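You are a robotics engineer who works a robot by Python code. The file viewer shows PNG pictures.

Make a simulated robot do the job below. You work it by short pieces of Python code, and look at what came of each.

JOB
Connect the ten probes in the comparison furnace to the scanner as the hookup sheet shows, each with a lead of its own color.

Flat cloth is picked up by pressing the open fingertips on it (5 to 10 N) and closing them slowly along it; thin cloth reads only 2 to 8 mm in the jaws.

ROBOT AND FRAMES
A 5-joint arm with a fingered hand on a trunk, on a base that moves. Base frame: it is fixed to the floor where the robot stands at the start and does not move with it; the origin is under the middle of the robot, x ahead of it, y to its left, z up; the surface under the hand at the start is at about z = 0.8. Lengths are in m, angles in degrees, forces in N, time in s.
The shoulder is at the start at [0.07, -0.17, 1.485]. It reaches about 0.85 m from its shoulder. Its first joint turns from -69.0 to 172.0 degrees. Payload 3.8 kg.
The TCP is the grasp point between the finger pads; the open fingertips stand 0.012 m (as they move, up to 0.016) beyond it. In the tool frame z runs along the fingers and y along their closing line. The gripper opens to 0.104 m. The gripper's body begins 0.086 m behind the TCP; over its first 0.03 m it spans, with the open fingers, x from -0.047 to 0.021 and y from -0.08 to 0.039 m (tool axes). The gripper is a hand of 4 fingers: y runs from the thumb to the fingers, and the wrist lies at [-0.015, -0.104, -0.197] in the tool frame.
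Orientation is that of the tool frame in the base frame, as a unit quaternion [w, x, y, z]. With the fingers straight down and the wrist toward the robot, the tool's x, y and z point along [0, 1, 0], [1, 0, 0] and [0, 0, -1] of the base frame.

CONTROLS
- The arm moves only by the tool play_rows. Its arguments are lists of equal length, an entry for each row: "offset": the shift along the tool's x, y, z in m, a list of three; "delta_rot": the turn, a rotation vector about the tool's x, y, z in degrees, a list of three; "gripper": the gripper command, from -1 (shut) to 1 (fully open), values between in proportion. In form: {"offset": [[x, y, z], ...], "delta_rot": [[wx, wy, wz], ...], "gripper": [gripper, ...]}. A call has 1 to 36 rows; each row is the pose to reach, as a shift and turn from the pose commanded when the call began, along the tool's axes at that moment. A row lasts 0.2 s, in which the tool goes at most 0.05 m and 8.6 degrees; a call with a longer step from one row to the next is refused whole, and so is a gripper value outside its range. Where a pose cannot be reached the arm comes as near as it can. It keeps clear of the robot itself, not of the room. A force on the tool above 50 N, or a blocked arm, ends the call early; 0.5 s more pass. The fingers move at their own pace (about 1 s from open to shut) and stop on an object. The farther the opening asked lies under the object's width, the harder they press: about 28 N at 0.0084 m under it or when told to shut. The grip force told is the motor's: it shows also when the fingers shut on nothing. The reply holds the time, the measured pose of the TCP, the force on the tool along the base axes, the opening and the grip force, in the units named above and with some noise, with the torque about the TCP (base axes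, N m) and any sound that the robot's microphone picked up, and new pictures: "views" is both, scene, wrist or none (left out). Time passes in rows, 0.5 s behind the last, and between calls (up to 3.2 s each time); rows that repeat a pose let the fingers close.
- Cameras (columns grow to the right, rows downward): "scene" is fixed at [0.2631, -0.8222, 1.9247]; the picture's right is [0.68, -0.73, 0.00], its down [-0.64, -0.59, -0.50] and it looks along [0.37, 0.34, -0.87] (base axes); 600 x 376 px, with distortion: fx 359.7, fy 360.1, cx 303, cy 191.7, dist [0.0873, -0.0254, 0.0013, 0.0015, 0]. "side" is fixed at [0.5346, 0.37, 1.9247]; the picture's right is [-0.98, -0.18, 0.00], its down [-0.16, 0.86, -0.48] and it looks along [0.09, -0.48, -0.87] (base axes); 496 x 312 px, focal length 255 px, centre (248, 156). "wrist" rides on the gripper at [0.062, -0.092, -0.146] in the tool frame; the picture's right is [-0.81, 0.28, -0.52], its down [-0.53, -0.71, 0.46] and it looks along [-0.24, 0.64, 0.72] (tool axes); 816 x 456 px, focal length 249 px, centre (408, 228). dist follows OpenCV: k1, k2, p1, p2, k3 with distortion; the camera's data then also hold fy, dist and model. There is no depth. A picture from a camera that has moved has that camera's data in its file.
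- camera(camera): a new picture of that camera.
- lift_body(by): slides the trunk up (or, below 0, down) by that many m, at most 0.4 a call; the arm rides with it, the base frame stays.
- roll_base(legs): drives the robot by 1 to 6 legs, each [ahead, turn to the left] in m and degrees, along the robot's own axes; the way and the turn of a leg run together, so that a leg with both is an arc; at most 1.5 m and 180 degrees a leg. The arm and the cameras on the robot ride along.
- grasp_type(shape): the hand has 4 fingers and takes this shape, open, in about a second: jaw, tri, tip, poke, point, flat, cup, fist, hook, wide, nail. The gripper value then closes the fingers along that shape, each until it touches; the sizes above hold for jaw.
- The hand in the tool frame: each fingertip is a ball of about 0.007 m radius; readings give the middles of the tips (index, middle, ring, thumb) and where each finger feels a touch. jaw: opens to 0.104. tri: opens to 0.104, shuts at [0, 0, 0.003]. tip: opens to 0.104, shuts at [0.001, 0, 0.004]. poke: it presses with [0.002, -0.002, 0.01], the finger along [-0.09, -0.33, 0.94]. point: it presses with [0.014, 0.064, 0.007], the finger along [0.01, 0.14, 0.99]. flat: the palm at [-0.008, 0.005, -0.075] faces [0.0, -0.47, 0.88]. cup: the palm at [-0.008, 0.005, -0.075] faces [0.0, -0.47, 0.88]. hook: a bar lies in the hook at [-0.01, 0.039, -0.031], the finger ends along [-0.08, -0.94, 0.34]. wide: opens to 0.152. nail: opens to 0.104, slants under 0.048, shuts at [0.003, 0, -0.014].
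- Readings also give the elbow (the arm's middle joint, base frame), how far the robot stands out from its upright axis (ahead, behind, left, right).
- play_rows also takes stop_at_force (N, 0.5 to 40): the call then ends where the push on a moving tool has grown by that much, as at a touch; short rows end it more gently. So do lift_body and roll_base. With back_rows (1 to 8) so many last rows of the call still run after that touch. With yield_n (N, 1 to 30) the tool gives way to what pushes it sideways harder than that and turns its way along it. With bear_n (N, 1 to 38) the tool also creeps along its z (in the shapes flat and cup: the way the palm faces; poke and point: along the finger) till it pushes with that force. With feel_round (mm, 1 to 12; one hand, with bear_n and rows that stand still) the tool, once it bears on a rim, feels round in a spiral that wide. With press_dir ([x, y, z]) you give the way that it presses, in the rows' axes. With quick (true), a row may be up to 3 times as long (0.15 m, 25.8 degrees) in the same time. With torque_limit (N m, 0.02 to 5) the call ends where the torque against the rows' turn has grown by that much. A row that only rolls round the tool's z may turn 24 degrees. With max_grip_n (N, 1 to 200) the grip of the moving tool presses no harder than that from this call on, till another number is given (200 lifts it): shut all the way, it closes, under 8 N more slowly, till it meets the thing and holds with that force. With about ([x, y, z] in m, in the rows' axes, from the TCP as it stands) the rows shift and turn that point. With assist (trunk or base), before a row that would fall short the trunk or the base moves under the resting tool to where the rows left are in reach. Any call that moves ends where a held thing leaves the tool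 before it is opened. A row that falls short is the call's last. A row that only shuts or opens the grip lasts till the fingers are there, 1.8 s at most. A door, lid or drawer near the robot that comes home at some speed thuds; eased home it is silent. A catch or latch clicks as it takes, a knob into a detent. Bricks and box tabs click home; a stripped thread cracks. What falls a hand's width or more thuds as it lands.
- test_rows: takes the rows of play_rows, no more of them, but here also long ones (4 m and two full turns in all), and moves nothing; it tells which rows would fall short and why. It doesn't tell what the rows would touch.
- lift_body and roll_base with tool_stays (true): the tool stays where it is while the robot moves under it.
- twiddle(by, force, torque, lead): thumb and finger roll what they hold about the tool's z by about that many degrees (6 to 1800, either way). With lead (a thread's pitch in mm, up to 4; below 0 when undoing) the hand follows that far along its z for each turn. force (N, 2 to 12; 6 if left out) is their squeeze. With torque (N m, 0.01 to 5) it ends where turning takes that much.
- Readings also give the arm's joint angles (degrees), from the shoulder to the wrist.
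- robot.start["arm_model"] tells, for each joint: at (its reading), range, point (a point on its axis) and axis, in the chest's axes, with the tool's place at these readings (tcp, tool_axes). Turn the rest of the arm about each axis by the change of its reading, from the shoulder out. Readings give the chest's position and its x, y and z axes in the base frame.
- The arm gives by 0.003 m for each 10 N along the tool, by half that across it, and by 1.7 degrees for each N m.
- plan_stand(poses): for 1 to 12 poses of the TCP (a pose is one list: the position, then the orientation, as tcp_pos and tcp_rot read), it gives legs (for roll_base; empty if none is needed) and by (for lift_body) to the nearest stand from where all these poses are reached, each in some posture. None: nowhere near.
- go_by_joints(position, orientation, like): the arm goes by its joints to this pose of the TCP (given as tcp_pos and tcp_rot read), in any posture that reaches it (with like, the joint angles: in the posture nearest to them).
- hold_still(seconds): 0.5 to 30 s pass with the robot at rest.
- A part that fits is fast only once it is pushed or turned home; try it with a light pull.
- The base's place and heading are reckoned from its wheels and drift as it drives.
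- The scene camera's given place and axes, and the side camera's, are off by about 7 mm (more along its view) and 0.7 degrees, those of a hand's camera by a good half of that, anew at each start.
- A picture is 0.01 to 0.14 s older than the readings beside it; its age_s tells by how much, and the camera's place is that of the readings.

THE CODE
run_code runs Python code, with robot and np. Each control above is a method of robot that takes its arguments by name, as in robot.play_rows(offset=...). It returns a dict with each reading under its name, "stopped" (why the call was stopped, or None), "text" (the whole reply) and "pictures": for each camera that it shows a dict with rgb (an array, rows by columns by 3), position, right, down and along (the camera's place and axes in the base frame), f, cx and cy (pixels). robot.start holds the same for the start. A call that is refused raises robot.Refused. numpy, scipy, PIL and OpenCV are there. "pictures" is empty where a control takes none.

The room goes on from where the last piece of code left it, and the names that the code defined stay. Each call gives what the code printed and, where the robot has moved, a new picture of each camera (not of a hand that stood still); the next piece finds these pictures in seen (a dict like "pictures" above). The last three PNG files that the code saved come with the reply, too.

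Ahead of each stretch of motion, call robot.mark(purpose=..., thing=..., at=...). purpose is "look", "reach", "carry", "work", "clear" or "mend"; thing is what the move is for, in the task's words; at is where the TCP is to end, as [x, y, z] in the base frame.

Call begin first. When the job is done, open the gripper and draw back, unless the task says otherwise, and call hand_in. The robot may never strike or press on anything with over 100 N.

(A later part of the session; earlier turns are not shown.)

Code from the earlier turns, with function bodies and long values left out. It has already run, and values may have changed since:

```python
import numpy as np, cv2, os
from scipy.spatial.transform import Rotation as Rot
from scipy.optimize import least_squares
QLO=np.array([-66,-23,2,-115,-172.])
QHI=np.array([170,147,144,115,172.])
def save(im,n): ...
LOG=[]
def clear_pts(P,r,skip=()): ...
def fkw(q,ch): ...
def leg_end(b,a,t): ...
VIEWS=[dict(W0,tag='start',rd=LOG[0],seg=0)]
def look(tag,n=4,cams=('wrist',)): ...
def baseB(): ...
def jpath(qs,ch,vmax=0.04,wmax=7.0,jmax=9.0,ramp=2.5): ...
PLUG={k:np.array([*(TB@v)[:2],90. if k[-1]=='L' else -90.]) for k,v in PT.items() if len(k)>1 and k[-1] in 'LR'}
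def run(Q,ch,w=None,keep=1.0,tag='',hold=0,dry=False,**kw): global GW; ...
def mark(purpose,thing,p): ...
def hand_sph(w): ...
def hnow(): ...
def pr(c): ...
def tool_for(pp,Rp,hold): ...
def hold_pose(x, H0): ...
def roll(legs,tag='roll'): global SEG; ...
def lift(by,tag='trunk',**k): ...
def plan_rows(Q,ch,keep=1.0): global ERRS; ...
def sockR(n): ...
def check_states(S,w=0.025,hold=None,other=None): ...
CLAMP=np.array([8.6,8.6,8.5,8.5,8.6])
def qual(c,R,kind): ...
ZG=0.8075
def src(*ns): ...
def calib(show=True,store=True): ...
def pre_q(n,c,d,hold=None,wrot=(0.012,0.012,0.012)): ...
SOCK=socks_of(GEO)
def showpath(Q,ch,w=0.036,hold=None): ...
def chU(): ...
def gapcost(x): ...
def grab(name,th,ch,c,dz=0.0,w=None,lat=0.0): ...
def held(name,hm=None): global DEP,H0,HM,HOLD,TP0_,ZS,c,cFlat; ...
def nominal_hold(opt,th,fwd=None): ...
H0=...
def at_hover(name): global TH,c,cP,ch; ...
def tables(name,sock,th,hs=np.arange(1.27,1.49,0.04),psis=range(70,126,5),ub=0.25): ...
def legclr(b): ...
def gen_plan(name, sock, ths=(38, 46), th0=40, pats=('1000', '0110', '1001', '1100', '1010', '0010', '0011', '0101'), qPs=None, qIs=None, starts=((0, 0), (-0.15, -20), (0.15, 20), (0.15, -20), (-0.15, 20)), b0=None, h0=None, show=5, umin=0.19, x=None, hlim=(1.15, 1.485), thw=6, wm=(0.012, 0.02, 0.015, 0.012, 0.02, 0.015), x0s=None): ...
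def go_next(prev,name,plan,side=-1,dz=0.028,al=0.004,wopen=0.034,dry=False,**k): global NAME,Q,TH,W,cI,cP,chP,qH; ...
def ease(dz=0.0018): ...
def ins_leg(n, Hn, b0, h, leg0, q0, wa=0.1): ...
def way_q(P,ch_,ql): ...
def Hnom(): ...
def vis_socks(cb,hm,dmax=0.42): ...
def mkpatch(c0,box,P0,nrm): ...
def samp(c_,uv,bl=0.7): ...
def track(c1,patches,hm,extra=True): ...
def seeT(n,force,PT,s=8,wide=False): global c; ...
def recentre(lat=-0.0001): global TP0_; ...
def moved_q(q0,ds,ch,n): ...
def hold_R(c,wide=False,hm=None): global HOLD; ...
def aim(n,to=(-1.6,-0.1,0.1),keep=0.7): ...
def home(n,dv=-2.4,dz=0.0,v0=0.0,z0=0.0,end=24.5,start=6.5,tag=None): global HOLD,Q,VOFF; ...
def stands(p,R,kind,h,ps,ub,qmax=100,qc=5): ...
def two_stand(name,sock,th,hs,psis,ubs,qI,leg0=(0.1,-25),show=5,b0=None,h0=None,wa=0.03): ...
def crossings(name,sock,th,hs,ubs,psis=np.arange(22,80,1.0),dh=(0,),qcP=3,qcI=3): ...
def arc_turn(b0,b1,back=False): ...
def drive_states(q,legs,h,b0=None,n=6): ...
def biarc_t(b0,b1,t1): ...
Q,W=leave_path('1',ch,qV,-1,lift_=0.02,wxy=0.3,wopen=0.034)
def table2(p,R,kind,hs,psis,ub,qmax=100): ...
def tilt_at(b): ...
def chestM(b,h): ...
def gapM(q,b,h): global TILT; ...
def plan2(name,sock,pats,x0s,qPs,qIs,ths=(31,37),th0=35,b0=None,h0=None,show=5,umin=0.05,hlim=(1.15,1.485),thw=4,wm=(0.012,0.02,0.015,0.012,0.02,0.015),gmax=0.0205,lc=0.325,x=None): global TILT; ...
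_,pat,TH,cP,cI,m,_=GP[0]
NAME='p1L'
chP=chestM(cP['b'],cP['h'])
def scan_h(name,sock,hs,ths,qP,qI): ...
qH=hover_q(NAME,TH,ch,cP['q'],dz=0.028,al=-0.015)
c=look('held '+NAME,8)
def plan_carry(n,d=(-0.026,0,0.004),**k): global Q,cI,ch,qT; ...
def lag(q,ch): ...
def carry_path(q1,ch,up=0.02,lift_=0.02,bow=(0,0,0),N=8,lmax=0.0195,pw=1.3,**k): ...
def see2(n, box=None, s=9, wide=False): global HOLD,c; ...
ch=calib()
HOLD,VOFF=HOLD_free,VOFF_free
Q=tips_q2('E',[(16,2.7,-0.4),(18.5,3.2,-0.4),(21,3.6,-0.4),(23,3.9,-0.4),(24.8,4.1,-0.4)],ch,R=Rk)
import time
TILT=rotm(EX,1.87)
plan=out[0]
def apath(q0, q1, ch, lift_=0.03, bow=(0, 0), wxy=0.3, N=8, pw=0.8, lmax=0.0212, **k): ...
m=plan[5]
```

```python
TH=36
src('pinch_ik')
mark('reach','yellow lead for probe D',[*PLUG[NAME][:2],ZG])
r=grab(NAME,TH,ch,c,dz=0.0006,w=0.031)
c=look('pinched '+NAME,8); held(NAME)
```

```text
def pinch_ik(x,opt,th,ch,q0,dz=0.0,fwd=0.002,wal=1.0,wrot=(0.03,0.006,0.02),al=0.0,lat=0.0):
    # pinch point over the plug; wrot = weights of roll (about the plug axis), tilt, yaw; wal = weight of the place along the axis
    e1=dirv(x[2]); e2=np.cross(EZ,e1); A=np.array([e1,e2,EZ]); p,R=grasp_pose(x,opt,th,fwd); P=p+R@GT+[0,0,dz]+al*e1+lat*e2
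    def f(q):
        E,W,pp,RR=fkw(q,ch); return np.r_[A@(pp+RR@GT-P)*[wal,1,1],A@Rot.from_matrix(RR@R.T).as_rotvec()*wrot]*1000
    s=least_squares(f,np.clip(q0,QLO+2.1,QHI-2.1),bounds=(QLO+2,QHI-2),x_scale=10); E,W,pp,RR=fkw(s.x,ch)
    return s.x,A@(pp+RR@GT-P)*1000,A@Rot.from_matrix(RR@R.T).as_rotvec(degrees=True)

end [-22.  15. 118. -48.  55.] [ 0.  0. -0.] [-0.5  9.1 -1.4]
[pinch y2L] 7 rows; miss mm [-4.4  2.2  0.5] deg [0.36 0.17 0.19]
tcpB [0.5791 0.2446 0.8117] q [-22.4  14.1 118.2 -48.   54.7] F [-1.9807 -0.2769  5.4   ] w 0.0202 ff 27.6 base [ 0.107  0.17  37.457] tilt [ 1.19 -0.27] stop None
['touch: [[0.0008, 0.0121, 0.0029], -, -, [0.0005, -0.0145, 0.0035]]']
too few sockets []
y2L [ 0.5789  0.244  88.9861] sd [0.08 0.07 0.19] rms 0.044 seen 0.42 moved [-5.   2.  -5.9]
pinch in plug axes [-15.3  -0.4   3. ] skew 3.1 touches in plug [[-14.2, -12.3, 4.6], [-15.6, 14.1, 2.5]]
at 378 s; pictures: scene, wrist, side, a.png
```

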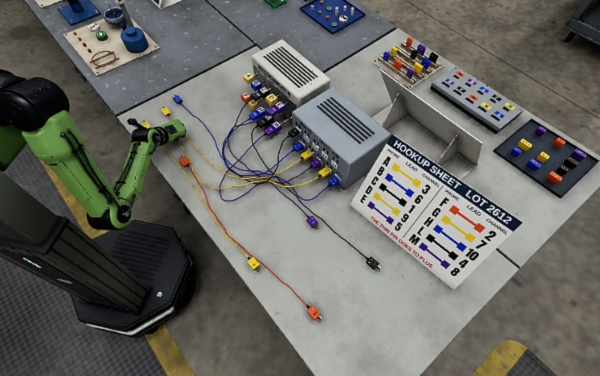

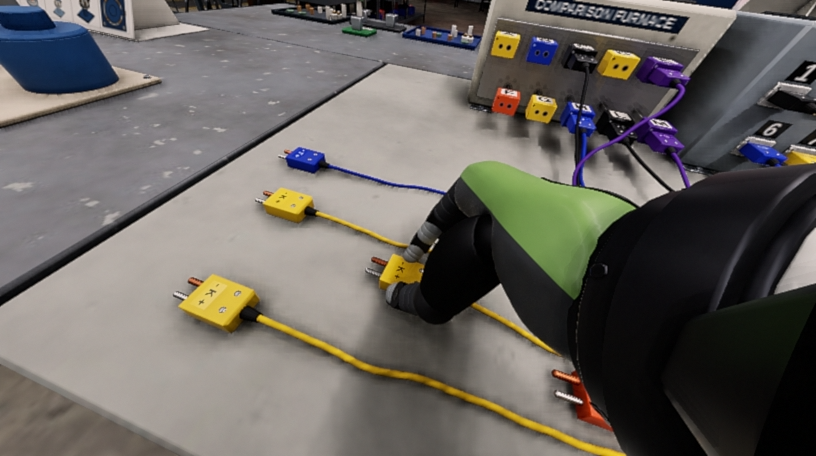

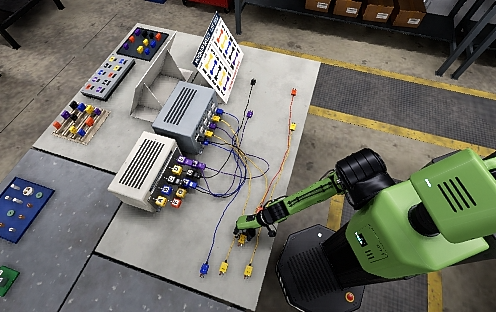

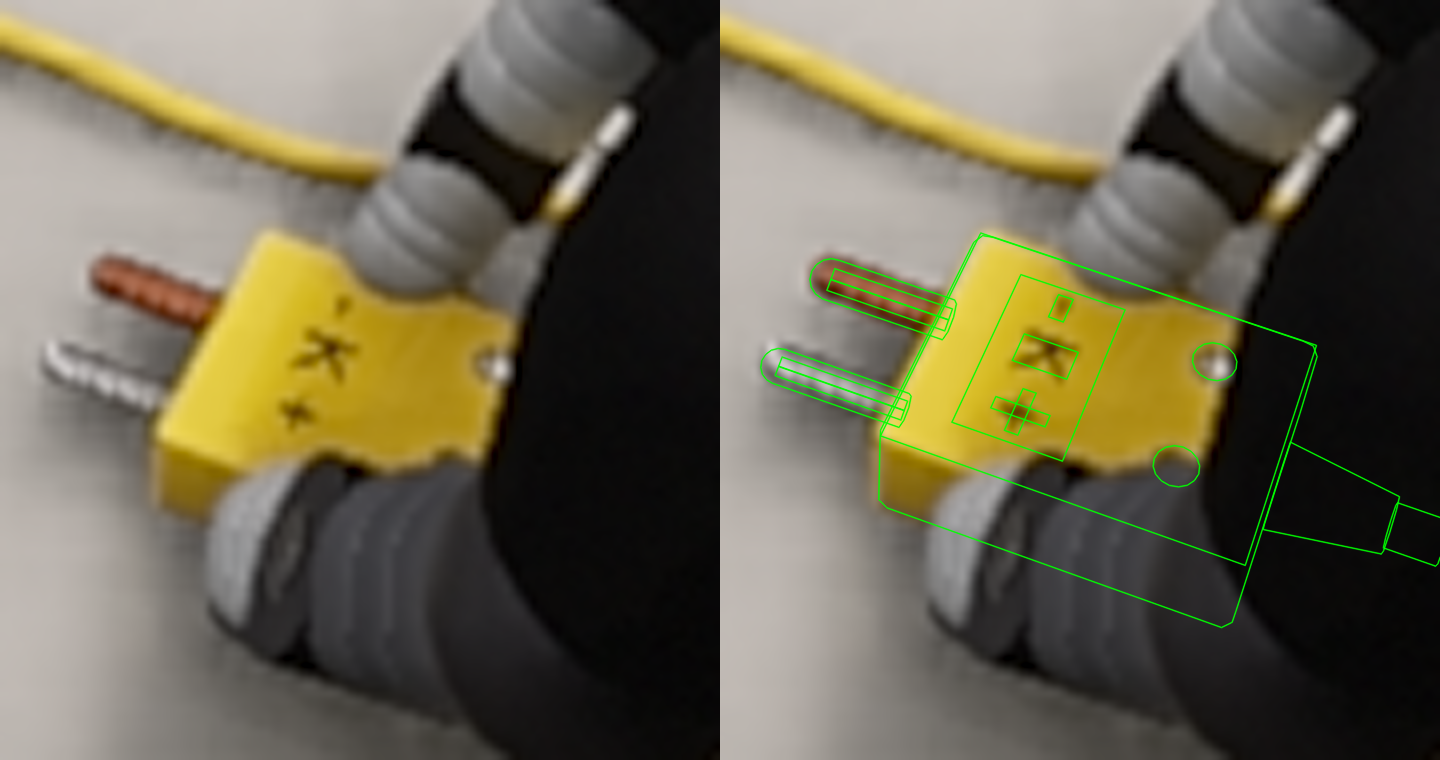

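```python
for d in LOG:
    if str(d['tag']).startswith('pinch'):
        print(d['tag'],round(d['clock']),'z',round(d['tcp_pos'][2],4),'w',d['grip_width'],'F',np.round(d['wrist_force'],1),d['touch'])
vs=[v for v in VIEWS if v['tag'].startswith('pinched') or 'pinch' in v['tag']]
print([v['tag'] for v in vs])
Ls=[v for v in vs if 'L' in v['tag'][-2:]]
ims=[cv2.resize(np.clip(v['rgb'],0,255).astype(np.uint8)[225:330,355:455],None,fx=4,fy=4,interpolation=cv2.INTER_CUBIC) for v in Ls[-4:]]
save(np.hstack(ims),'a.png'); print([v['tag'] for v in Ls[-4:]])
```

```text
pinch k1L 71 z 0.813 w 0.0201 F [1.1 0.1 4.6] [[-0.003, 0.0167, 0.0098], None, None, [-0.0021, -0.0172, 0.0071]]
pinch k2L 105 z 0.8131 w 0.0178 F [-1.4  0.2  7.6] [[-0.0033, 0.0144, 0.0089], None, None, [-0.002, -0.0197, 0.0076]]
pinch k2L 132 z 0.8111 w 0.0261 F [-6.4  1.4 18.5] [[0.0014, 0.0098, 0.003], None, None, [-0.0001, -0.0197, 0.0072]]
pinch b2R 163 z 0.8122 w 0.0169 F [-0.1  0.   1.1] [[0.0003, 0.0118, 0.0043], None, None, [-0.0012, -0.0139, 0.0027]]
pinch p2L 186 z 0.8118 w 0.019 F [-4.3 -1.2 12.6] [[0.0035, 0.012, 0.0036], None, None, [-0.0003, -0.0171, 0.006]]
pinch y1R 229 z 0.813 w 0.0206 F [-0.6  0.   2.6] [[0.0008, 0.0113, 0.0054], None, None, [-0.0001, -0.014, 0.0028]]
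pinch p2R 249 z 0.8119 w 0.0221 F [1.2 0.6 8.5] [[0.0018, 0.0242, 0.0137], None, None, [0.0011, -0.0216, 0.0125]]
pinch p2R b 250 z 0.8126 w 0.0147 F [1.  0.4 3.5] [[-0.0004, 0.0161, 0.005], None, None, [-0.0015, -0.0107, 0.0026]]
pinch y2R 274 z 0.8112 w 0.0178 F [3.3 0.5 8.6] [[0.0017, 0.0238, 0.0136], None, None, [0.001, -0.0124, 0.0064]]
pinch y2R b 274 z 0.8114 w 0.0164 F [1.  0.1 4. ] [[-0.0008, 0.0142, 0.0054], None, None, [0.001, -0.0112, 0.0029]]
pinch b1R 299 z 0.812 w 0.021 F [-0.2 -0.4  0.5] [[0.0002, 0.0134, 0.0035], None, None, [-0.0006, -0.0124, 0.0025]]
pinch k2R 323 z 0.812 w 0.0178 F [-0.2  1.4  2.2] [[0.0001, 0.0163, 0.008], None, None, [0.0, -0.0151, 0.0057]]
pinch p1L 352 z 0.8111 w 0.0188 F [-0.6  0.4  3.2] [[-0.0001, 0.013, 0.0041], None, None, [0.0009, -0.0123, 0.0028]]
pinch y2L 378 z 0.8114 w 0.0202 F [-2.   0.   5.4] [[0.0008, 0.0121, 0.0029], None, None, [0.0005, -0.0145, 0.0035]]
['pinched y2L']
['pinched y2L']
at 378 s; pictures: a.png
```

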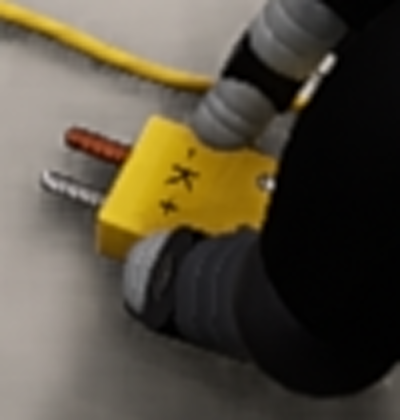

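```python
def ins_plan(n,Hn,leg0,q0,dhs=(0,),wa=0.02,gmax=0.0195,b0=None):
    global TILT
    b0=baseB() if b0 is None else b0; p,R=tool_for(SOCK[n]-[0.006,0,0],sockR(n),Hn); out=[]; T_=TILT
    for dh in dhs:
        h=hnow()+dh
        def f(x,wg):
            b=np.array(leg_end(b0,x[0]/100,x[1])); pp,RR=fkw(x[2:],chestM(b,h))[2:]
            return np.r_[(pp-p)*1000,Rot.from_matrix(RR@R.T).as_rotvec(degrees=True),(x[0]-leg0[0]*100)*wa,(x[1]-leg0[1])*0.02,max(b[0]-0.257,0)*300,max(0.328-legclr(b),0)*300,wg and wg*max(min(gapM(x[2:],b,h),0.06)-gmax,0)]
        x=np.r_[leg0[0]*100,leg0[1],q0]
        for wg in(0,200): s=least_squares(f,x,args=(wg,),x_scale=5,max_nfev=40); x=s.x
        b=np.array(leg_end(b0,x[0]/100,x[1])); TILT=tilt_at(b); d=dict(a=x[0]/100,t=x[1],h=h,b=b,q=x[2:]); qual(d,R,'ins'); d['tot']=d['qc']+gapcost(d); print('res',np.linalg.norm(s.fun[:6]).round(1),'legclr',round(legclr(b),3),end=' '); pr(d); out.append(d)
        print('    ',check_states([(d['q'],chestM(b,h))],0.021,Hn))
    TILT=T_; return out
Hn=Hnom()
print('theta eff',np.degrees(np.arcsin((H0[1][:,0])[2])))
o=ins_plan('D',Hn,(m[3],m[4]),cI['q'],dhs=(0,-0.04,0.04,0.08))
```

```text
theta eff 27.53211097898701
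res 0.2 legclr 0.327 a 0.126 t 4.6 h 1.302 b [ 0.204  0.251 42.099] q [  -2.   50.  102. -105.  134.] k [-0.3 -1.2  0.7] ax [0.9 0.4 0.3] s 0.18 gap 24 qc 0.9 tot 2.9
     gear -0.017 fu bench 0.097 arm 0.18
res 0.1 legclr 0.327 a 0.126 t 2.9 h 1.262 b [ 0.205  0.249 40.368] q [   3.   50.  106. -111.  129.] k [-0.4 -1.3  0.5] ax [0.9 0.3 0.4] s 0.19 gap 23 qc 3.8 tot 5.2
     gear -0.017 fu bench 0.097 arm 0.15
res 0.2 legclr 0.327 a 0.127 t 6.8 h 1.342 b [ 0.203  0.253 44.231] q [ -6.  49.  97. -99. 139.] k [-0.2 -1.1  0.8] ax [0.8 0.5 0.3] s 0.18 gap 25 qc 0.6 tot 3.2
     gear -0.016 fu bench 0.097 arm 0.19
res 0.4 legclr 0.326 a 0.129 t 9.4 h 1.382 b [ 0.202  0.256 46.891] q [-11.  49.  92. -93. 144.] k [-0.1 -1.   0.9] ax [0.8 0.6 0.2] s 0.17 gap 28 qc 0.5 tot 5.2
     gear -0.016 fu bench 0.097 arm 0.20
at 378 s; pictures: none, as the robot has not moved
```

```python
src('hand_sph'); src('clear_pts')
for lab,Hh,n in(('now',Hn,'D'),('36',nominal_hold('L',36),'D'),('31',nominal_hold('L',31),'D')):
    p,R=tool_for(SOCK[n],sockR(n),Hh); H=hand_sph(0.02); P=p+H[:,:3]@R.T
    print(lab,'tool z',R[:,2].round(2),'y',R[:,1].round(2))
    for Pi,r_ in zip(P,H[:,3]): print('   ',((Pi-SOCK[n])*1000).round(),round(r_*1000),[ (round(a*1000),b) for a,b in [clear_pts(Pi[None],np.array([r_]),skip=('table',))]])
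```

```text
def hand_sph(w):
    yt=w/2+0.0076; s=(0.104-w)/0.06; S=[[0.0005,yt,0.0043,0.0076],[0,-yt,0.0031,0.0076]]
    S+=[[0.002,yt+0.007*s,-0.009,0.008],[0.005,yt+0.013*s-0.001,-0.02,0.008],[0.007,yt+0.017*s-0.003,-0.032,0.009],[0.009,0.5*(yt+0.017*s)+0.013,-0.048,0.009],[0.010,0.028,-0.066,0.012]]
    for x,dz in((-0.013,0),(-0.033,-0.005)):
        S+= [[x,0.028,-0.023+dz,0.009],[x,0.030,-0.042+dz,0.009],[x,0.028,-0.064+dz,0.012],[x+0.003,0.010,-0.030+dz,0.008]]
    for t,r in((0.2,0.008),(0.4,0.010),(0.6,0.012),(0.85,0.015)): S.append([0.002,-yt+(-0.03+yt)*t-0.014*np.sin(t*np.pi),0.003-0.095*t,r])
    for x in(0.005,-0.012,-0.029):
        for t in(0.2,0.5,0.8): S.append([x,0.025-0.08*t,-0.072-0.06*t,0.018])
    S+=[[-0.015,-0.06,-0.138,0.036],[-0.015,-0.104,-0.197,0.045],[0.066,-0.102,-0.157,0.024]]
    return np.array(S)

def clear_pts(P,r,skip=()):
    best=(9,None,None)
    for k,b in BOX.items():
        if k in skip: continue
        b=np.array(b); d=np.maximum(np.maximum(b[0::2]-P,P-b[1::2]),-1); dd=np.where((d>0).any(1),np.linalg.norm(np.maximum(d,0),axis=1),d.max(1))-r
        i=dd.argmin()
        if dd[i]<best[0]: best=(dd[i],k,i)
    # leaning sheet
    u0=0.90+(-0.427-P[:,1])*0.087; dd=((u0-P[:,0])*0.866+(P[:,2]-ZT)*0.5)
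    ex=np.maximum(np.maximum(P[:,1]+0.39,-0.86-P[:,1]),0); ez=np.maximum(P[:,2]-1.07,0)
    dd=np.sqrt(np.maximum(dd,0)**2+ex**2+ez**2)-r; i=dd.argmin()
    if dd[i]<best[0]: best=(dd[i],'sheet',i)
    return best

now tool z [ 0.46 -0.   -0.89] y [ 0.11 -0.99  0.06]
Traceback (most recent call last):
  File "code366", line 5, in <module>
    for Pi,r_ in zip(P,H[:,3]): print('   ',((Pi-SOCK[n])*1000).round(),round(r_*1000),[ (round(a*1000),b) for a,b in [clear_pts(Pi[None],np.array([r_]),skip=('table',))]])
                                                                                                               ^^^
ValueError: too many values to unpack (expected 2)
at 378 s; pictures: none, as the robot has not moved
```

```python
for lab,Hh,n in(('now',Hn,'D'),('36',nominal_hold('L',36),'D')):
    p,R=tool_for(SOCK[n],sockR(n),Hh); H=hand_sph(0.02); P=p+H[:,:3]@R.T
    print(lab,'tool z',R[:,2].round(2),'y',R[:,1].round(2))
    for i,(Pi,r_) in enumerate(zip(P,H[:,3])):
        cc=clear_pts(Pi[None],np.array([r_]),skip=('table',))
        if cc[0]<0.03: print('   ',i,((Pi-SOCK[n])*1000).round(),round(r_*1000),round(cc[0]*1000),cc[1])
```

```text
now tool z [ 0.46 -0.   -0.89] y [ 0.11 -0.99  0.06]
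    0 [-13. -18.   4.] 8 5 fu
    1 [-17.  17.   2.] 8 10 fu
    2 [-16. -27.  17.] 8 6 plug E
    3 [-18. -34.  28.] 8 14 plug E
    4 [-22. -38.  40.] 9 24 plug E
    7 [-36. -30.  22.] 9 8 plug E
    8 [-45. -32.  39.] 9 24 plug E
    10 [-39. -11.  29.] 8 26 plug E
    11 [-56. -32.  17.] 9 7 plug E
    12 [-65. -34.  34.] 9 25 plug E
    14 [-58. -14.  24.] 8 24 plug E
    15 [-26.  28.  20.] 8 8 plug C
    16 [-35.  36.  36.] 10 20 plug C
36 tool z [ 0.59 -0.02 -0.81] y [ 0.02 -1.    0.04]
    0 [-14. -18.   2.] 8 7 fu
    1 [-16.  18.   2.] 8 8 fu
    2 [-21. -27.  14.] 8 5 plug E
    3 [-25. -34.  25.] 8 11 plug E
    4 [-30. -37.  36.] 9 21 plug E
    7 [-41. -28.  17.] 9 5 plug E
    8 [-52. -29.  32.] 9 19 plug E
    10 [-43. -10.  24.] 8 24 plug E
    11 [-60. -28.   9.] 9 8 plug E
    12 [-71. -30.  25.] 9 23 plug E
    14 [-62. -10.  16.] 8 25 plug E
    15 [-26.  29.  18.] 8 6 plug C
    16 [-37.  37.  33.] 10 16 plug C
    17 [-48.  40.  48.] 12 29 plug C
at 378 s; pictures: none, as the robot has not moved
```

```python
def ins_scan(n,Hn,As,hs,q0,t0=0,b0=None,show=12):
    global TILT
    b0=baseB() if b0 is None else b0; p,R=tool_for(SOCK[n]-[0.006,0,0],sockR(n),Hn); out=[]; T_=TILT
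    for h in hs:
        x=np.r_[t0,q0]
        for a in As:
            def f(x):
                b=np.array(leg_end(b0,a,x[0])); pp,RR=fkw(x[1:],chestM(b,h))[2:]
                return np.r_[(pp-p)*1000,Rot.from_matrix(RR@R.T).as_rotvec(degrees=True)]
            s=least_squares(f,np.r_[x[0],np.clip(x[1:],QLO+4.1,QHI-4.1)],bounds=(np.r_[-90,QLO+4],np.r_[90,QHI-4]),x_scale=5,max_nfev=40)
            if np.linalg.norm(s.fun)>1: x=np.r_[t0,q0]; continue
            x=s.x; b=np.array(leg_end(b0,a,x[0])); TILT=tilt_at(b); d=dict(a=a,t=x[0],h=h,b=b,q=x[1:]); qual(d,R,'ins'); d['tot']=d['qc']+gapcost(d)+(0 if legclr(b)>0.325 and b[0]<0.262 else 20)+0.8*(abs(h-hnow())>0.003)+2*abs(a)+abs(x[0])/25; out.append(d)
    TILT=T_; out.sort(key=lambda d:d['tot'])
    for d in out[:show]: print(round(legclr(d['b']),3),end=' '); pr(d)
    return out
o=ins_scan('D',Hn,np.arange(0.14,-0.11,-0.02),[hnow()+d for d in(0,-0.04,-0.08,-0.12,0.04)],[-2,50,102,-105,134],show=25)
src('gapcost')
```

```text
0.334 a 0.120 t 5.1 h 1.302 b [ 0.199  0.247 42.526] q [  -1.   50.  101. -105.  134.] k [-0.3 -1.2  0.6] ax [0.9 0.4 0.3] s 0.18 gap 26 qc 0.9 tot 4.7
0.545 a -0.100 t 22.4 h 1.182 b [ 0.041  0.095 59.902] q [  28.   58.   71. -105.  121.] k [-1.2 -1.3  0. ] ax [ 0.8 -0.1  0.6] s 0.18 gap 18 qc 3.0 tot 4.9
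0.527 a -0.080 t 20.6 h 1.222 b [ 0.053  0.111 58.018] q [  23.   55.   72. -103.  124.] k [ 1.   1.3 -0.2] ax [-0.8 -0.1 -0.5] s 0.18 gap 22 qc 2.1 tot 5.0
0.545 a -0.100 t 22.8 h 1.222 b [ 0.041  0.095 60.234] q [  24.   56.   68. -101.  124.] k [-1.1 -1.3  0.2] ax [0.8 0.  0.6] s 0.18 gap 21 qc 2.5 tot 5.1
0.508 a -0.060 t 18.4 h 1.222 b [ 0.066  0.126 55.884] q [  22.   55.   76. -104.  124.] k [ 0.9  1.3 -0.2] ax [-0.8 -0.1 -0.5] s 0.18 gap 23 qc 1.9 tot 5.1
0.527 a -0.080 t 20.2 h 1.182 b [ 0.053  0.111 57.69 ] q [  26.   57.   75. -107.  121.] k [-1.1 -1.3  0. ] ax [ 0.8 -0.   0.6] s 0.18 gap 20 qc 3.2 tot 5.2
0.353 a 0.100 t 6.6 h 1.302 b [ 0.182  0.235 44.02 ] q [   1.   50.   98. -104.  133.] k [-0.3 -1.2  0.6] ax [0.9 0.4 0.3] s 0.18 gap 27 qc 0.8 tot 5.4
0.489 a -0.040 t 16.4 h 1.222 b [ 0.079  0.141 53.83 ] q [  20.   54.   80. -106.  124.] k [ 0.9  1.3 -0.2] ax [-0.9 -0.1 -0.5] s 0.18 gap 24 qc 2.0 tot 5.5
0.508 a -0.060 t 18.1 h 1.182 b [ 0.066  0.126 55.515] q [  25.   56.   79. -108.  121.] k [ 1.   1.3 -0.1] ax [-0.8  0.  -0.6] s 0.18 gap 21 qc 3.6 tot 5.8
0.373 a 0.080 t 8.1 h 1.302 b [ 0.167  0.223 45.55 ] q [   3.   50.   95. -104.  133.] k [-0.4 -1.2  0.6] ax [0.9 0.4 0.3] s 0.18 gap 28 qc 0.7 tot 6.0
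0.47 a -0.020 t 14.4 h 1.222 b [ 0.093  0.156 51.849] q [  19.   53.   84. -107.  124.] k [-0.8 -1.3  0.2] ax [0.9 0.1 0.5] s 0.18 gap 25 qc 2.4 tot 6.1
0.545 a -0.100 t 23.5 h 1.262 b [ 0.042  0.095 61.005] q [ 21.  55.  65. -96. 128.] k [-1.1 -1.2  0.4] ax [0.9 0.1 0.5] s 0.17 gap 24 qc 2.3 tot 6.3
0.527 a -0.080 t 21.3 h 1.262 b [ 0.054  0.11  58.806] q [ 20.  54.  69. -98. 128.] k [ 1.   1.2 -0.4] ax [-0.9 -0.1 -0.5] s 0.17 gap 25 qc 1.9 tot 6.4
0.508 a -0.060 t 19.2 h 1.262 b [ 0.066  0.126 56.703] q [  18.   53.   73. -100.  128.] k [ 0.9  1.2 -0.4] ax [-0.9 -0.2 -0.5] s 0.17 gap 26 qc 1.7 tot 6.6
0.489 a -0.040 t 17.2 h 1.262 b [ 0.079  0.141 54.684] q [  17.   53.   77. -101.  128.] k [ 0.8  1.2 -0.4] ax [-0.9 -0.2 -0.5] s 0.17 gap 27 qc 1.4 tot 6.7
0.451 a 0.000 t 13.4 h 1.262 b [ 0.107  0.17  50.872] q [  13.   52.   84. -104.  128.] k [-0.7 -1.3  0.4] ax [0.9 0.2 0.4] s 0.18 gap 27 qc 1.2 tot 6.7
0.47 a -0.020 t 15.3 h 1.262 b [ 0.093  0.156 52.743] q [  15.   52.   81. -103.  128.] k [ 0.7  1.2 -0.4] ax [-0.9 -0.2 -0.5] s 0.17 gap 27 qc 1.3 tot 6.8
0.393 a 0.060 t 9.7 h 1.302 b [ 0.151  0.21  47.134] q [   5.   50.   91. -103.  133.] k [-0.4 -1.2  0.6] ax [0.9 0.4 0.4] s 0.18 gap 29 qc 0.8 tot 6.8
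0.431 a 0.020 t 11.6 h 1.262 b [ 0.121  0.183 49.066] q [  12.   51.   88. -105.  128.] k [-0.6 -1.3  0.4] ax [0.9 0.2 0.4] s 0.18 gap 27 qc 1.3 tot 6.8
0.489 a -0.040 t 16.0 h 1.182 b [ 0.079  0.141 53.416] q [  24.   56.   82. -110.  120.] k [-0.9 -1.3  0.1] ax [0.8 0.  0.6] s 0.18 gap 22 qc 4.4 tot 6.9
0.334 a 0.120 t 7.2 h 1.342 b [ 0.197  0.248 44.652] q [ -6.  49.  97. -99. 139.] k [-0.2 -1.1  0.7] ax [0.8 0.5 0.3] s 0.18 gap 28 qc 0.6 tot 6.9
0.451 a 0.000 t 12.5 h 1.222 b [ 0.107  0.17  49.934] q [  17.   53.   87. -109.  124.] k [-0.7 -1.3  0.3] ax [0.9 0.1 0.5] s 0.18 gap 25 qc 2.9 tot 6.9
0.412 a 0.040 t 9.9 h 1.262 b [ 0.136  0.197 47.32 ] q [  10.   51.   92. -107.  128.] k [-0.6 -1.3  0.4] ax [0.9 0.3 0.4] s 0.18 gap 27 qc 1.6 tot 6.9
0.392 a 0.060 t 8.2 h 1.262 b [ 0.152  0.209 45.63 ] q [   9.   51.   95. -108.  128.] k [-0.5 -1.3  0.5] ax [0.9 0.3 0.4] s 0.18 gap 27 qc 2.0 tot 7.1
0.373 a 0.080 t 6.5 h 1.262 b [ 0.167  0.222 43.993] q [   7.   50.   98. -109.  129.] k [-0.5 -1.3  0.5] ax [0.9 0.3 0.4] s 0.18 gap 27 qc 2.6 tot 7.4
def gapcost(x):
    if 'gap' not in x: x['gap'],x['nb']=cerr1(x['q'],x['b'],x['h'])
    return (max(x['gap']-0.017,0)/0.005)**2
at 378 s; pictures: none, as the robot has not moved
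```

```python
t0=time.time()
dB=o[1]
x0s=[(0,0,0,0,0,0),(0.05,-10,0.0,0.05,10,0)]
out2=plan2('y1L','G',('0000','0100','0001','0101','0010','0110','0011','1000','1100'),x0s,[[-7,22,95,-40,72],[-25,56,130,-78,120]],[[20,58,72,-105,135]],ths=(31,38),th0=36,show=10,b0=dB['b'],h0=dB['h'],umin=0.0)
print(time.time()-t0)
```

```text
1100: total 5.6 tilt 35.9 res 0.0 moves [-0.01   7.973  0.015  0.     0.    -0.   ]
a -0.010 t 8.0 h 1.197 b [ 0.037  0.087 67.875] q [-13.  45. 119. -67. 106.] k [ 0.7 -0.1  0.6] ax [-0.3  0.9  0.4] s 0.12 gap 18 qc 1.8 tot 1.8
a 0.000 t 0.0 h 1.197 b [ 0.037  0.087 67.875] q [  14.   55.   74. -105.  146.] k [ 0.7  1.4 -0.4] ax [-0.8 -0.3 -0.5] s 0.18 gap 17 qc 1.8 tot 1.8
1000: total 6.2 tilt 38.0 res 0.1 moves [ 0.007  6.182 -0.     0.    -0.     0.   ]
a 0.007 t 6.2 h 1.182 b [ 0.044  0.102 66.084] q [-15.  47. 123. -67. 109.] k [ 0.7 -0.   0.7] ax [-0.3  0.8  0.4] s 0.10 gap 16 qc 2.2 tot 2.2
a 0.000 t -0.0 h 1.182 b [ 0.044  0.102 66.084] q [  11.   56.   80. -108.  147.] k [ 0.6  1.4 -0.4] ax [-0.8 -0.3 -0.5] s 0.18 gap 15 qc 2.6 tot 2.6
0011: total 12.4 tilt 38.0 res 0.1 moves [0.    0.    0.    0.05  3.467 0.04 ]
a 0.000 t 0.0 h 1.182 b [ 0.041  0.095 59.902] q [ -4.  31. 118. -68.  88.] k [ 0.7 -0.4  0.5] ax [0.  0.8 0.7] s 0.17 gap 24 qc 6.6 tot 8.8
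a 0.050 t 3.5 h 1.221 b [ 0.065  0.139 63.369] q [   5.   54.   83. -105.  151.] k [ 0.5  1.3 -0.6] ax [-0.8 -0.4 -0.4] s 0.18 gap 18 qc 1.2 tot 1.3
0010: total 12.4 tilt 38.0 res 0.1 moves [ 0.     0.     0.    -0.025  9.44  -0.   ]
a 0.000 t 0.0 h 1.182 b [ 0.041  0.095 59.902] q [ -4.  31. 118. -68.  88.] k [ 0.7 -0.4  0.5] ax [0.  0.8 0.7] s 0.17 gap 24 qc 6.6 tot 8.8
a -0.025 t 9.4 h 1.182 b [ 0.031  0.073 69.342] q [  14.   57.   74. -106.  147.] k [ 0.8  1.5 -0.4] ax [-0.8 -0.3 -0.5] s 0.18 gap 15 qc 2.1 tot 2.1
0110: total 13.3 tilt 38.0 res 0.1 moves [ 0.     0.    -0.    -0.025  9.485  0.   ]
a 0.000 t 0.0 h 1.181 b [ 0.041  0.095 59.902] q [ -4.  31. 118. -68.  88.] k [ 0.7 -0.4  0.5] ax [0.  0.8 0.7] s 0.17 gap 24 qc 6.7 tot 8.8
a -0.025 t 9.5 h 1.181 b [ 0.03   0.072 69.387] q [  14.   57.   74. -106.  147.] k [ 0.8  1.5 -0.4] ax [-0.8 -0.3 -0.5] s 0.18 gap 15 qc 2.1 tot 2.1
36.21629333496094
at 378 s; pictures: none, as the robot has not moved
```

```python
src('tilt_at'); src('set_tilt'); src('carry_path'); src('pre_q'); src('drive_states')
rv_=lambda T:Rot.from_matrix(T).as_rotvec(degrees=True).round(2)
print('now',rv_(TILT),rv_(tilt_at(baseB())),'B',rv_(tilt_at(dB['b'])))
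seen_=set()
for d in LOG:
    k=tuple(np.round(d['robot x, y, heading'],2))
    if k in seen_: continue
    seen_.add(k); print(k,np.round(np.array(d['chest axes'])[2],3),end=' | ')
print(check_states([(dB['q'],chestM(dB['b'],dB['h']))],0.021))
```

```text
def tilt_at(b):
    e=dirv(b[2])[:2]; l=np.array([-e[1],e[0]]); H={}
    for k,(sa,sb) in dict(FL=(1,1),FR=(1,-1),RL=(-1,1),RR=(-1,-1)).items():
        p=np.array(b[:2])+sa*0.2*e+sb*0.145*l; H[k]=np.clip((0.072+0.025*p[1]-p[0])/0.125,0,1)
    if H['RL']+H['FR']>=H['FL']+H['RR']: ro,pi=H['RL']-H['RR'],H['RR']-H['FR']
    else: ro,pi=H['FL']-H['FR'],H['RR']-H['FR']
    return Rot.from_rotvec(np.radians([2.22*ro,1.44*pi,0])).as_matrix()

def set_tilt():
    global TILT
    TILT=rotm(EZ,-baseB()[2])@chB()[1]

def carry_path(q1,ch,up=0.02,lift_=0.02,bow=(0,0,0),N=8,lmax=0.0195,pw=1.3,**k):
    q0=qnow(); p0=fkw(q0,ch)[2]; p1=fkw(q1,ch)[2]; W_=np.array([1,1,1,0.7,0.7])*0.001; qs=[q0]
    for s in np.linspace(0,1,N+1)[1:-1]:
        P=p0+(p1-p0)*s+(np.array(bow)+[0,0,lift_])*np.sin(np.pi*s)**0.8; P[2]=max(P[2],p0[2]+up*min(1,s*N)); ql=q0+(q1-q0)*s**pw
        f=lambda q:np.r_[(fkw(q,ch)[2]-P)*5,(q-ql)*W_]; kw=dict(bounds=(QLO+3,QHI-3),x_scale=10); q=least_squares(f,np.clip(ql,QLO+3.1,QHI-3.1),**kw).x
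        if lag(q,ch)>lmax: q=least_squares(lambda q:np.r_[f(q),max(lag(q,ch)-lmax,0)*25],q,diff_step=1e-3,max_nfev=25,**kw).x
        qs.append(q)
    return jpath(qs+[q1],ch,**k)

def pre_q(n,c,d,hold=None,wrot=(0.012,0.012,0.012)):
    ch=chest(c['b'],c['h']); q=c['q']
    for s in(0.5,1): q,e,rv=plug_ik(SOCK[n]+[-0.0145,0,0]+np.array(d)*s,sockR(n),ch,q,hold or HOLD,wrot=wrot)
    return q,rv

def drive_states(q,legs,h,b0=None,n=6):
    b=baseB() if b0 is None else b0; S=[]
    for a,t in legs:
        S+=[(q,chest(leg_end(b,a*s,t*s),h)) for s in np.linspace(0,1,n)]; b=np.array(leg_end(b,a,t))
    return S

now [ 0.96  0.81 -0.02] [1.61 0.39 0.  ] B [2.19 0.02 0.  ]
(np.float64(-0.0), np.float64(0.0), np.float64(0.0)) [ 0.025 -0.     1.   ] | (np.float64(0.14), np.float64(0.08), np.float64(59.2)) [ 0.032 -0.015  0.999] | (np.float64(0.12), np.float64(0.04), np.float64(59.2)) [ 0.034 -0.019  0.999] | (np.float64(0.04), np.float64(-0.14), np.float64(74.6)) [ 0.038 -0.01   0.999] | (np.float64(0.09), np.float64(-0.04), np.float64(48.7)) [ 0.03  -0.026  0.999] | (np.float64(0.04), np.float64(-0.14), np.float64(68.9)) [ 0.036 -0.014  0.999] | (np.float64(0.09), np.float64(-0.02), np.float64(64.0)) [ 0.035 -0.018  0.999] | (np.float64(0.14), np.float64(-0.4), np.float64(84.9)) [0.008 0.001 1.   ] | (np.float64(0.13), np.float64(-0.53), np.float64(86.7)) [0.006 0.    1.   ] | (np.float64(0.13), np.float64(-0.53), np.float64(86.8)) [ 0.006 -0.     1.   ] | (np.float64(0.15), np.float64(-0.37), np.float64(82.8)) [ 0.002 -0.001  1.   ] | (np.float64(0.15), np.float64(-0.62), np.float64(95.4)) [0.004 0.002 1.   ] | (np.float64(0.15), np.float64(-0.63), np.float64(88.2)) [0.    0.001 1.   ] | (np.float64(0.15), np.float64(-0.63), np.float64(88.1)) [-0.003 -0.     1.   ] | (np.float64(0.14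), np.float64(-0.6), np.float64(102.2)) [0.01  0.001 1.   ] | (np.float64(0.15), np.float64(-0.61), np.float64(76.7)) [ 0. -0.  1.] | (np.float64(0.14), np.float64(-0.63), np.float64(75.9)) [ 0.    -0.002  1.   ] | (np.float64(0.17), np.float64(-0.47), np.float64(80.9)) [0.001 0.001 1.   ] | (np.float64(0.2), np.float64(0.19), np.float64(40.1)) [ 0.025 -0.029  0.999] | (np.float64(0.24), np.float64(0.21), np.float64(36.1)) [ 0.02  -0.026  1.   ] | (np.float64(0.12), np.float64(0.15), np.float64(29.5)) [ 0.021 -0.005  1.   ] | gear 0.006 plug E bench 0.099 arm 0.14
at 378 s; pictures: none, as the robot has not moved
```

```python
print('model at E stand',rv_(tilt_at([0.212,0.249,44.06])))
for d in LOG[-12:]:
    print(d['tag'],np.round(d['robot x, y, heading'],3),np.round(np.array(d['chest axes'])[2],4))
for dp in(0,2,-2):
    Hh=hold_pose(np.r_[0,0,0,H0[1]@np.radians([0,dp,-3])],H0); print('pitch',dp,np.degrees(np.arcsin(Hh[1][2,0])).round(1))
    o2=ins_scan('D',Hh,[0.135,0.13],[hnow(),hnow()-0.04],[-2,50,102,-105,134],show=4)
print(CLAMP); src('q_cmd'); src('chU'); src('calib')
```

```text
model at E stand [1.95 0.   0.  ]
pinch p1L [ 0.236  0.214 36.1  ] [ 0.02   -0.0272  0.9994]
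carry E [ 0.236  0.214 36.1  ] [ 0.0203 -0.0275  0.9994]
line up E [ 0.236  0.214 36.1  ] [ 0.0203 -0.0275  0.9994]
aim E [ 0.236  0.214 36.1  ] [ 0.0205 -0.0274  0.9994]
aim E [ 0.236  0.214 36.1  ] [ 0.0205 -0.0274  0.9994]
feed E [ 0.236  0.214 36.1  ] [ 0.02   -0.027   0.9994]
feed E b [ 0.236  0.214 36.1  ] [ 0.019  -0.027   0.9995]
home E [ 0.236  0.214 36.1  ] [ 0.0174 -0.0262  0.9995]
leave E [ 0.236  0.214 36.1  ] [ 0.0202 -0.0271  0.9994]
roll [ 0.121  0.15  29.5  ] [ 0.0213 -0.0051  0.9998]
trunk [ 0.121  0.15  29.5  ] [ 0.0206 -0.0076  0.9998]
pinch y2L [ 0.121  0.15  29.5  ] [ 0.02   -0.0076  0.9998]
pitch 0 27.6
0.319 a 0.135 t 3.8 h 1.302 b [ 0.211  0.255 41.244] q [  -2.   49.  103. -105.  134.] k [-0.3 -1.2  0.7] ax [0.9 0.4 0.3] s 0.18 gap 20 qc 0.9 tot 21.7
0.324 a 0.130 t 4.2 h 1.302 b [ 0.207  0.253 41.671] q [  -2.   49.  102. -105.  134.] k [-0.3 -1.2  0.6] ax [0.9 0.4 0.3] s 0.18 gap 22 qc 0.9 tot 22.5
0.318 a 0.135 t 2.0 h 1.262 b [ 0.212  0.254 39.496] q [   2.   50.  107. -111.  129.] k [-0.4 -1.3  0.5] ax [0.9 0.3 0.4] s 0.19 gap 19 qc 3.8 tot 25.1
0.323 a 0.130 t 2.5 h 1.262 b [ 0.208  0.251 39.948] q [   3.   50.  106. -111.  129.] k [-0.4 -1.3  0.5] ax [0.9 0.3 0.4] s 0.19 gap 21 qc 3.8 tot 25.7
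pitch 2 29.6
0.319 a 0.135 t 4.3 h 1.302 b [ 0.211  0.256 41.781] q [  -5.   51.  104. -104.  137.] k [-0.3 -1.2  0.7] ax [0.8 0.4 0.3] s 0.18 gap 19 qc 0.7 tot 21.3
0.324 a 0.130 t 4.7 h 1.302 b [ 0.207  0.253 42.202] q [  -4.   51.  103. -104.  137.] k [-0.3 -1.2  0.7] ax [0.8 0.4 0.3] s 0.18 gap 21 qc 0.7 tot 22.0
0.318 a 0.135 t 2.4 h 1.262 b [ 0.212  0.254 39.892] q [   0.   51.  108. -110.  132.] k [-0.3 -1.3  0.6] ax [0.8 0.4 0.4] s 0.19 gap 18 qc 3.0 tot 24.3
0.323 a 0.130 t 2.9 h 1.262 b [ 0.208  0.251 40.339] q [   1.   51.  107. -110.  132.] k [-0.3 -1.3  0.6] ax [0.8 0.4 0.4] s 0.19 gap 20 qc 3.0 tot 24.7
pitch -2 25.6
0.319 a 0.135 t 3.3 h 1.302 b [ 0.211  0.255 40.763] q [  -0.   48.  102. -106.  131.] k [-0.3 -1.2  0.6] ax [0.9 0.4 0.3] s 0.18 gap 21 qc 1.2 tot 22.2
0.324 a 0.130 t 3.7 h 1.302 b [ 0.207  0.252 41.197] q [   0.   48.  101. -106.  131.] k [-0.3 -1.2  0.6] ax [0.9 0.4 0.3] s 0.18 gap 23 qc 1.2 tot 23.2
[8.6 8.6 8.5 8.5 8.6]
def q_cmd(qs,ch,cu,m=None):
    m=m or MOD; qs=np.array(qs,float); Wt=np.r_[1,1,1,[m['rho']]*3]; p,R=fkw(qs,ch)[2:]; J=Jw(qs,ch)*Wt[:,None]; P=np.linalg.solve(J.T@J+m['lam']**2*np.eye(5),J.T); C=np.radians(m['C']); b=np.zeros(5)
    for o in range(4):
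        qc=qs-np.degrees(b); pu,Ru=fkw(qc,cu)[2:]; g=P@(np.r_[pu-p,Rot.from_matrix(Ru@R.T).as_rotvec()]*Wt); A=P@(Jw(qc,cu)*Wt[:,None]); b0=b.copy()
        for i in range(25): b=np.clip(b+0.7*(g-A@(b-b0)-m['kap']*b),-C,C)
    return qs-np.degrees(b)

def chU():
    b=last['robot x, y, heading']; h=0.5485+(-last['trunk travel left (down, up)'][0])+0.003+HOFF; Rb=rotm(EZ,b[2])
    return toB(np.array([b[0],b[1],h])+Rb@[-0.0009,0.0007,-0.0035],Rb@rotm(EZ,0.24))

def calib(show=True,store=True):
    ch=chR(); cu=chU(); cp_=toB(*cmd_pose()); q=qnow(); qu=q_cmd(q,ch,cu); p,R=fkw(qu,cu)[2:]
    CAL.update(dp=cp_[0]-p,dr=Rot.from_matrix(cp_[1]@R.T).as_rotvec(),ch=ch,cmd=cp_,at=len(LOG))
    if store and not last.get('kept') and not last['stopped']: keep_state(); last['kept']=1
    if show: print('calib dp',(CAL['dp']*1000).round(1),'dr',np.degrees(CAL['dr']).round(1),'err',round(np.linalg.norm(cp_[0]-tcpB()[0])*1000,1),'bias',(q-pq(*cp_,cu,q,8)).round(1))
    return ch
at 378 s; pictures: none, as the robot has not moved
```

```python
o2=ins_scan('D',Hn,[0.136],[hnow()],[-2,50,102,-105,134],show=4); cI=o2[0]
ch=calib()
qT,rv=pre_q('D',cI,(-0.10,0.012,0.014),Hn); print(qT.round(),rv.round(1),fkw(qT,ch)[2].round(3))
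Q=carry_path(qT,ch,up=0.028,lift_=0.03); showpath(Q,ch,0.021,HOLD); run(Q,ch,keep=0.3,dry=True); print('lag',ERRS)
S=drive_states(qT,[(cI['a'],cI['t'])],hnow()); print(check_states(S,0.021,HOLD)); print([round(gapM(qT,leg_end(baseB(),cI['a']*s,cI['t']*s),hnow())*1000) for s in np.linspace(0,1,8)])
```

```text
0.318 a 0.136 t 3.7 h 1.302 b [ 0.212  0.256 41.158] q [  -2.   49.  103. -105.  134.] k [-0.3 -1.2  0.7] ax [0.9 0.4 0.3] s 0.18 gap 20 qc 0.9 tot 21.5
calib dp [ 5.  -1.8 -2.6] dr [-0.2 -0.2 -0.3] err 14.6 bias [-1.2 -0.6  2.6 -0.7 -1.1]
[ -22.   54.  126. -114.  151.] [-2.3 -3.1  0.3] [ 0.672 -0.045  0.926]
[[0.59, 0.22, 0.83], [0.6, 0.17, 0.86], [0.61, 0.15, 0.87], [0.61, 0.14, 0.88], [0.63, 0.09, 0.9], [0.64, 0.06, 0.91], [0.65, 0.03, 0.92], [0.66, -0.0, 0.93], [0.67, -0.03, 0.93], [0.67, -0.04, 0.93]]
[[-25.0, 21.0, 122.0, -49.0, 59.0], [-23.0, 34.0, 131.0, -76.0, 74.0], [-23.0, 44.0, 135.0, -92.0, 97.0], [-22.0, 49.0, 133.0, -107.0, 121.0], [-22.0, 53.0, 127.0, -114.0, 145.0]]
20 rows gear 0.143 plug M bench 0.017 arm 0.16 max gap 0.017
NOT RUN 20 (np.float64(0.035042393906107076), np.float64(6.830279969393421)) would fall short: row 12, 13, 19, 20 (row 12: the arm can't take that pose from this posture; short by 0.016 m and 7.0 degrees; no clear posture reaches the last pose from here; with assist the robot looks for a place from which the rows are in reach)
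fingertips at the last pose, as now bent (base frame): [[0.651, -0.149, 0.92], [0.618, -0.121, 0.962], [0.6, -0.117, 0.96], [0.655, -0.115, 0.919]]
lag [15, 16, 16, 17, 18, 19, 18, 18, 18, 17, 16, 15, 15, 14, 13, 12, 11, 10, 10, 9]
gear 0.051 plug C bench 0.109 arm 0.22
[12, 17, 22, 22, 22, 22, 22, 20]
at 378 s; pictures: scene, wrist, side
```

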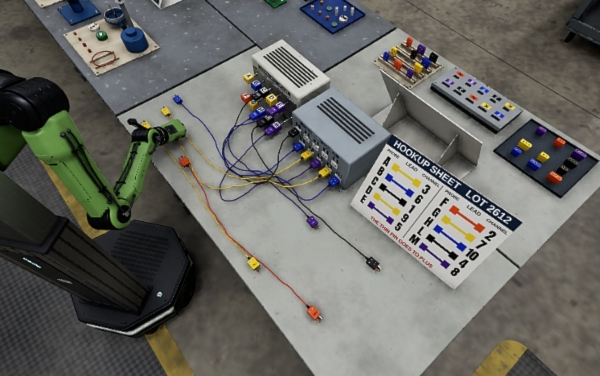

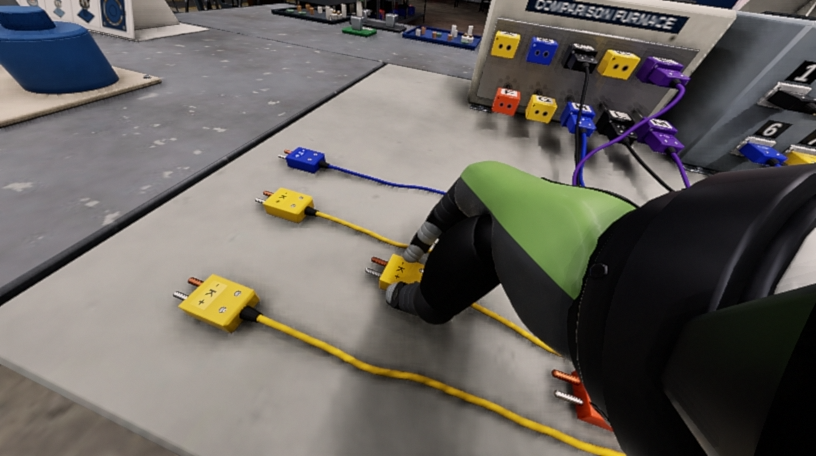

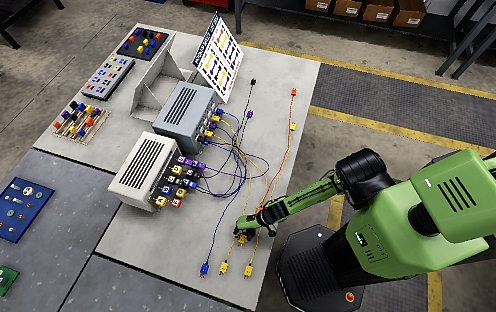

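```python
print(QLO,QHI)
qT,rv=pre_q('D',cI,(-0.065,0.012,0.016),Hn,wrot=(0.006,0.006,0.006)); print(qT.round(),rv.round(1),fkw(qT,ch)[2].round(3))
Q=carry_path(qT,ch,up=0.028,lift_=0.025,bow=(0.03,0,0),pw=1.15); showpath(Q,ch,0.021,HOLD); run(Q,ch,keep=0.3,dry=True); print('lag',ERRS)
S=drive_states(qT,[(cI['a'],cI['t'])],hnow()); print(check_states(S,0.021,HOLD)); print([round(gapM(qT,leg_end(baseB(),cI['a']*s,cI['t']*s),hnow())*1000) for s in np.linspace(0,1,8)])
```

```text
[ -66.  -23.    2. -115. -172.] [170. 147. 144. 115. 172.]
[ -15.   52.  119. -114.  145.] [-3.3 -2.1 -1. ] [ 0.707 -0.046  0.929]
[[0.6, 0.22, 0.83], [0.62, 0.2, 0.84], [0.63, 0.18, 0.85], [0.65, 0.14, 0.88], [0.67, 0.1, 0.89], [0.69, 0.07, 0.91], [0.7, 0.03, 0.92], [0.7, -0.0, 0.92], [0.71, -0.03, 0.93], [0.71, -0.05, 0.93]]
[[-23.0, 21.0, 120.0, -48.0, 59.0], [-15.0, 26.0, 124.0, -78.0, 69.0], [-17.0, 42.0, 127.0, -88.0, 95.0], [-15.0, 48.0, 125.0, -103.0, 118.0], [-15.0, 52.0, 120.0, -112.0, 140.0]]
20 rows gear 0.111 plug M bench 0.012 arm 0.15 max gap 0.016
NOT RUN 20 (np.float64(0.03617212707136385), np.float64(6.7227633457020906)) would fall short: row 19, 20 (row 19: the arm can't take that pose from this posture; short by 0.008 m and 4.0 degrees; no clear posture reaches the last pose from here; with assist the robot looks for a place from which the rows are in reach)
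fingertips at the last pose, as now bent (base frame): [[0.686, -0.157, 0.925], [0.654, -0.128, 0.967], [0.636, -0.123, 0.965], [0.691, -0.124, 0.922]]
lag [15, 15, 16, 18, 18, 18, 18, 17, 17, 16, 15, 14, 13, 12, 11, 10, 8, 8, 7, 7]
gear 0.024 plug C bench 0.111 arm 0.21
[10, 15, 23, 23, 23, 23, 23, 18]
at 378 s; pictures: scene, wrist, side
```

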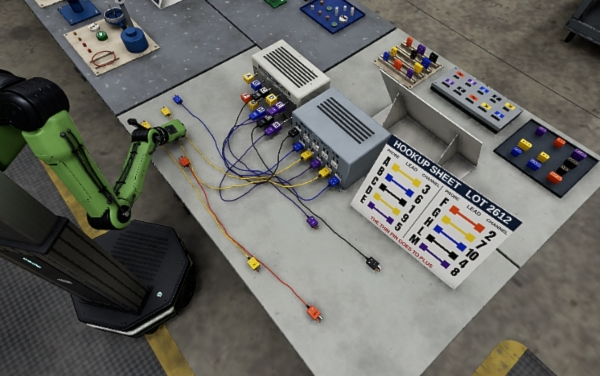

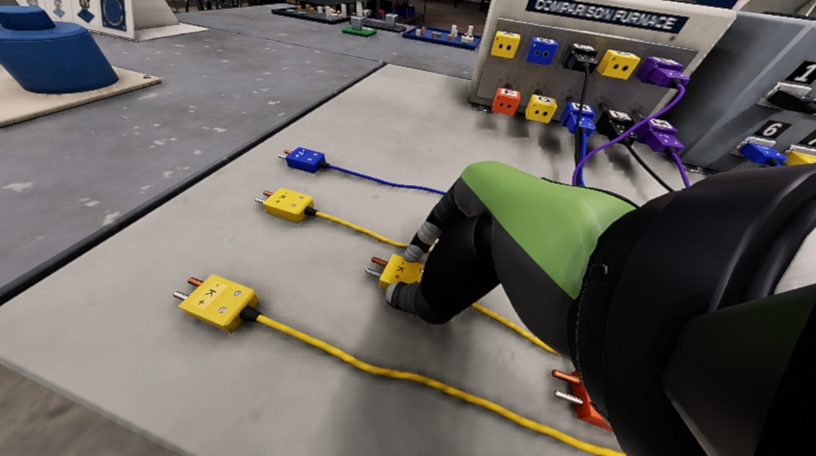

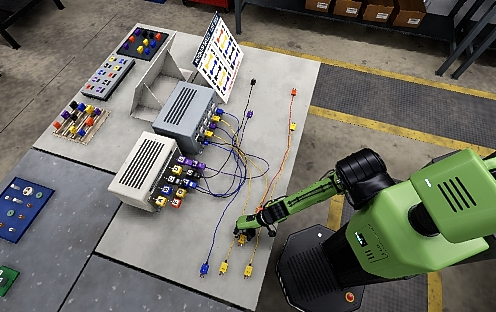

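```python
def mid_q(n,c_,d,Hn,wr=0.15):
    ch_=chestM(c_['b'],c_['h']); p,R=tool_for(SOCK[n]+[-0.0145,0,0]+np.array(d),sockR(n),Hn)
    def f(q): pp,RR=fkw(q,ch_)[2:]; return np.r_[(pp-p)*1000,Rot.from_matrix(RR@R.T).as_rotvec(degrees=True)*wr,(q-c_['q'])*0.1,np.maximum(np.maximum(QLO+11-q,q-QHI+11),0)*2]
    q=least_squares(f,c_['q'],x_scale=5).x; return q,Rot.from_matrix(fkw(q,ch_)[3]@R.T).as_rotvec(degrees=True)
qT,rv=mid_q('D',cI,(-0.065,0.012,0.016),Hn); print(qT.round(),rv.round(1),fkw(qT,ch)[2].round(3))
Q=carry_path(qT,ch,up=0.03,lift_=0.03,bow=(0.025,0,0),pw=1.15); showpath(Q,ch,0.021,HOLD); run(Q,ch,keep=0.3,dry=True); print('lag',ERRS)
S=drive_states(qT,[(cI['a'],cI['t'])],hnow()); print(check_states(S,0.021,HOLD)); print([round(gapM(qT,leg_end(baseB(),cI['a']*s,cI['t']*s),hnow())*1000) for s in np.linspace(0,1,8)])
```

```text
[ -23.   57.  124. -104.  146.] [-0.5 -4.8 11.5] [ 0.708 -0.026  0.934]
[[0.6, 0.22, 0.83], [0.63, 0.18, 0.87], [0.65, 0.15, 0.88], [0.67, 0.11, 0.9], [0.68, 0.08, 0.92], [0.7, 0.04, 0.93], [0.7, 0.01, 0.93], [0.71, -0.02, 0.93]]
[[-23.0, 21.0, 121.0, -49.0, 59.0], [-20.0, 37.0, 128.0, -73.0, 80.0], [-20.0, 49.0, 129.0, -90.0, 108.0], [-21.0, 56.0, 126.0, -101.0, 134.0]]
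17 rows gear 0.116 plug M bench 0.016 arm 0.15 max gap 0.016
NOT RUN 17 (np.float64(0.03548763066865844), np.float64(6.659540101306602)) would fall short: row 13 (row 13: the arm can't take that pose from this posture; short by 0.017 m and 7.0 degrees; no clear posture reaches the last pose from here; with assist the robot looks for a place from which the rows are in reach)
fingertips at the last pose, as now bent (base frame): [[0.692, -0.136, 0.928], [0.653, -0.115, 0.969], [0.634, -0.114, 0.967], [0.69, -0.102, 0.926]]
lag [15, 16, 16, 17, 18, 18, 18, 17, 16, 15, 14, 13, 12, 11, 10, 9, 9]
gear 0.018 plug C bench 0.118 arm 0.24
[11, 15, 19, 19, 19, 19, 19, 18]
at 378 s; pictures: scene, wrist, side
```

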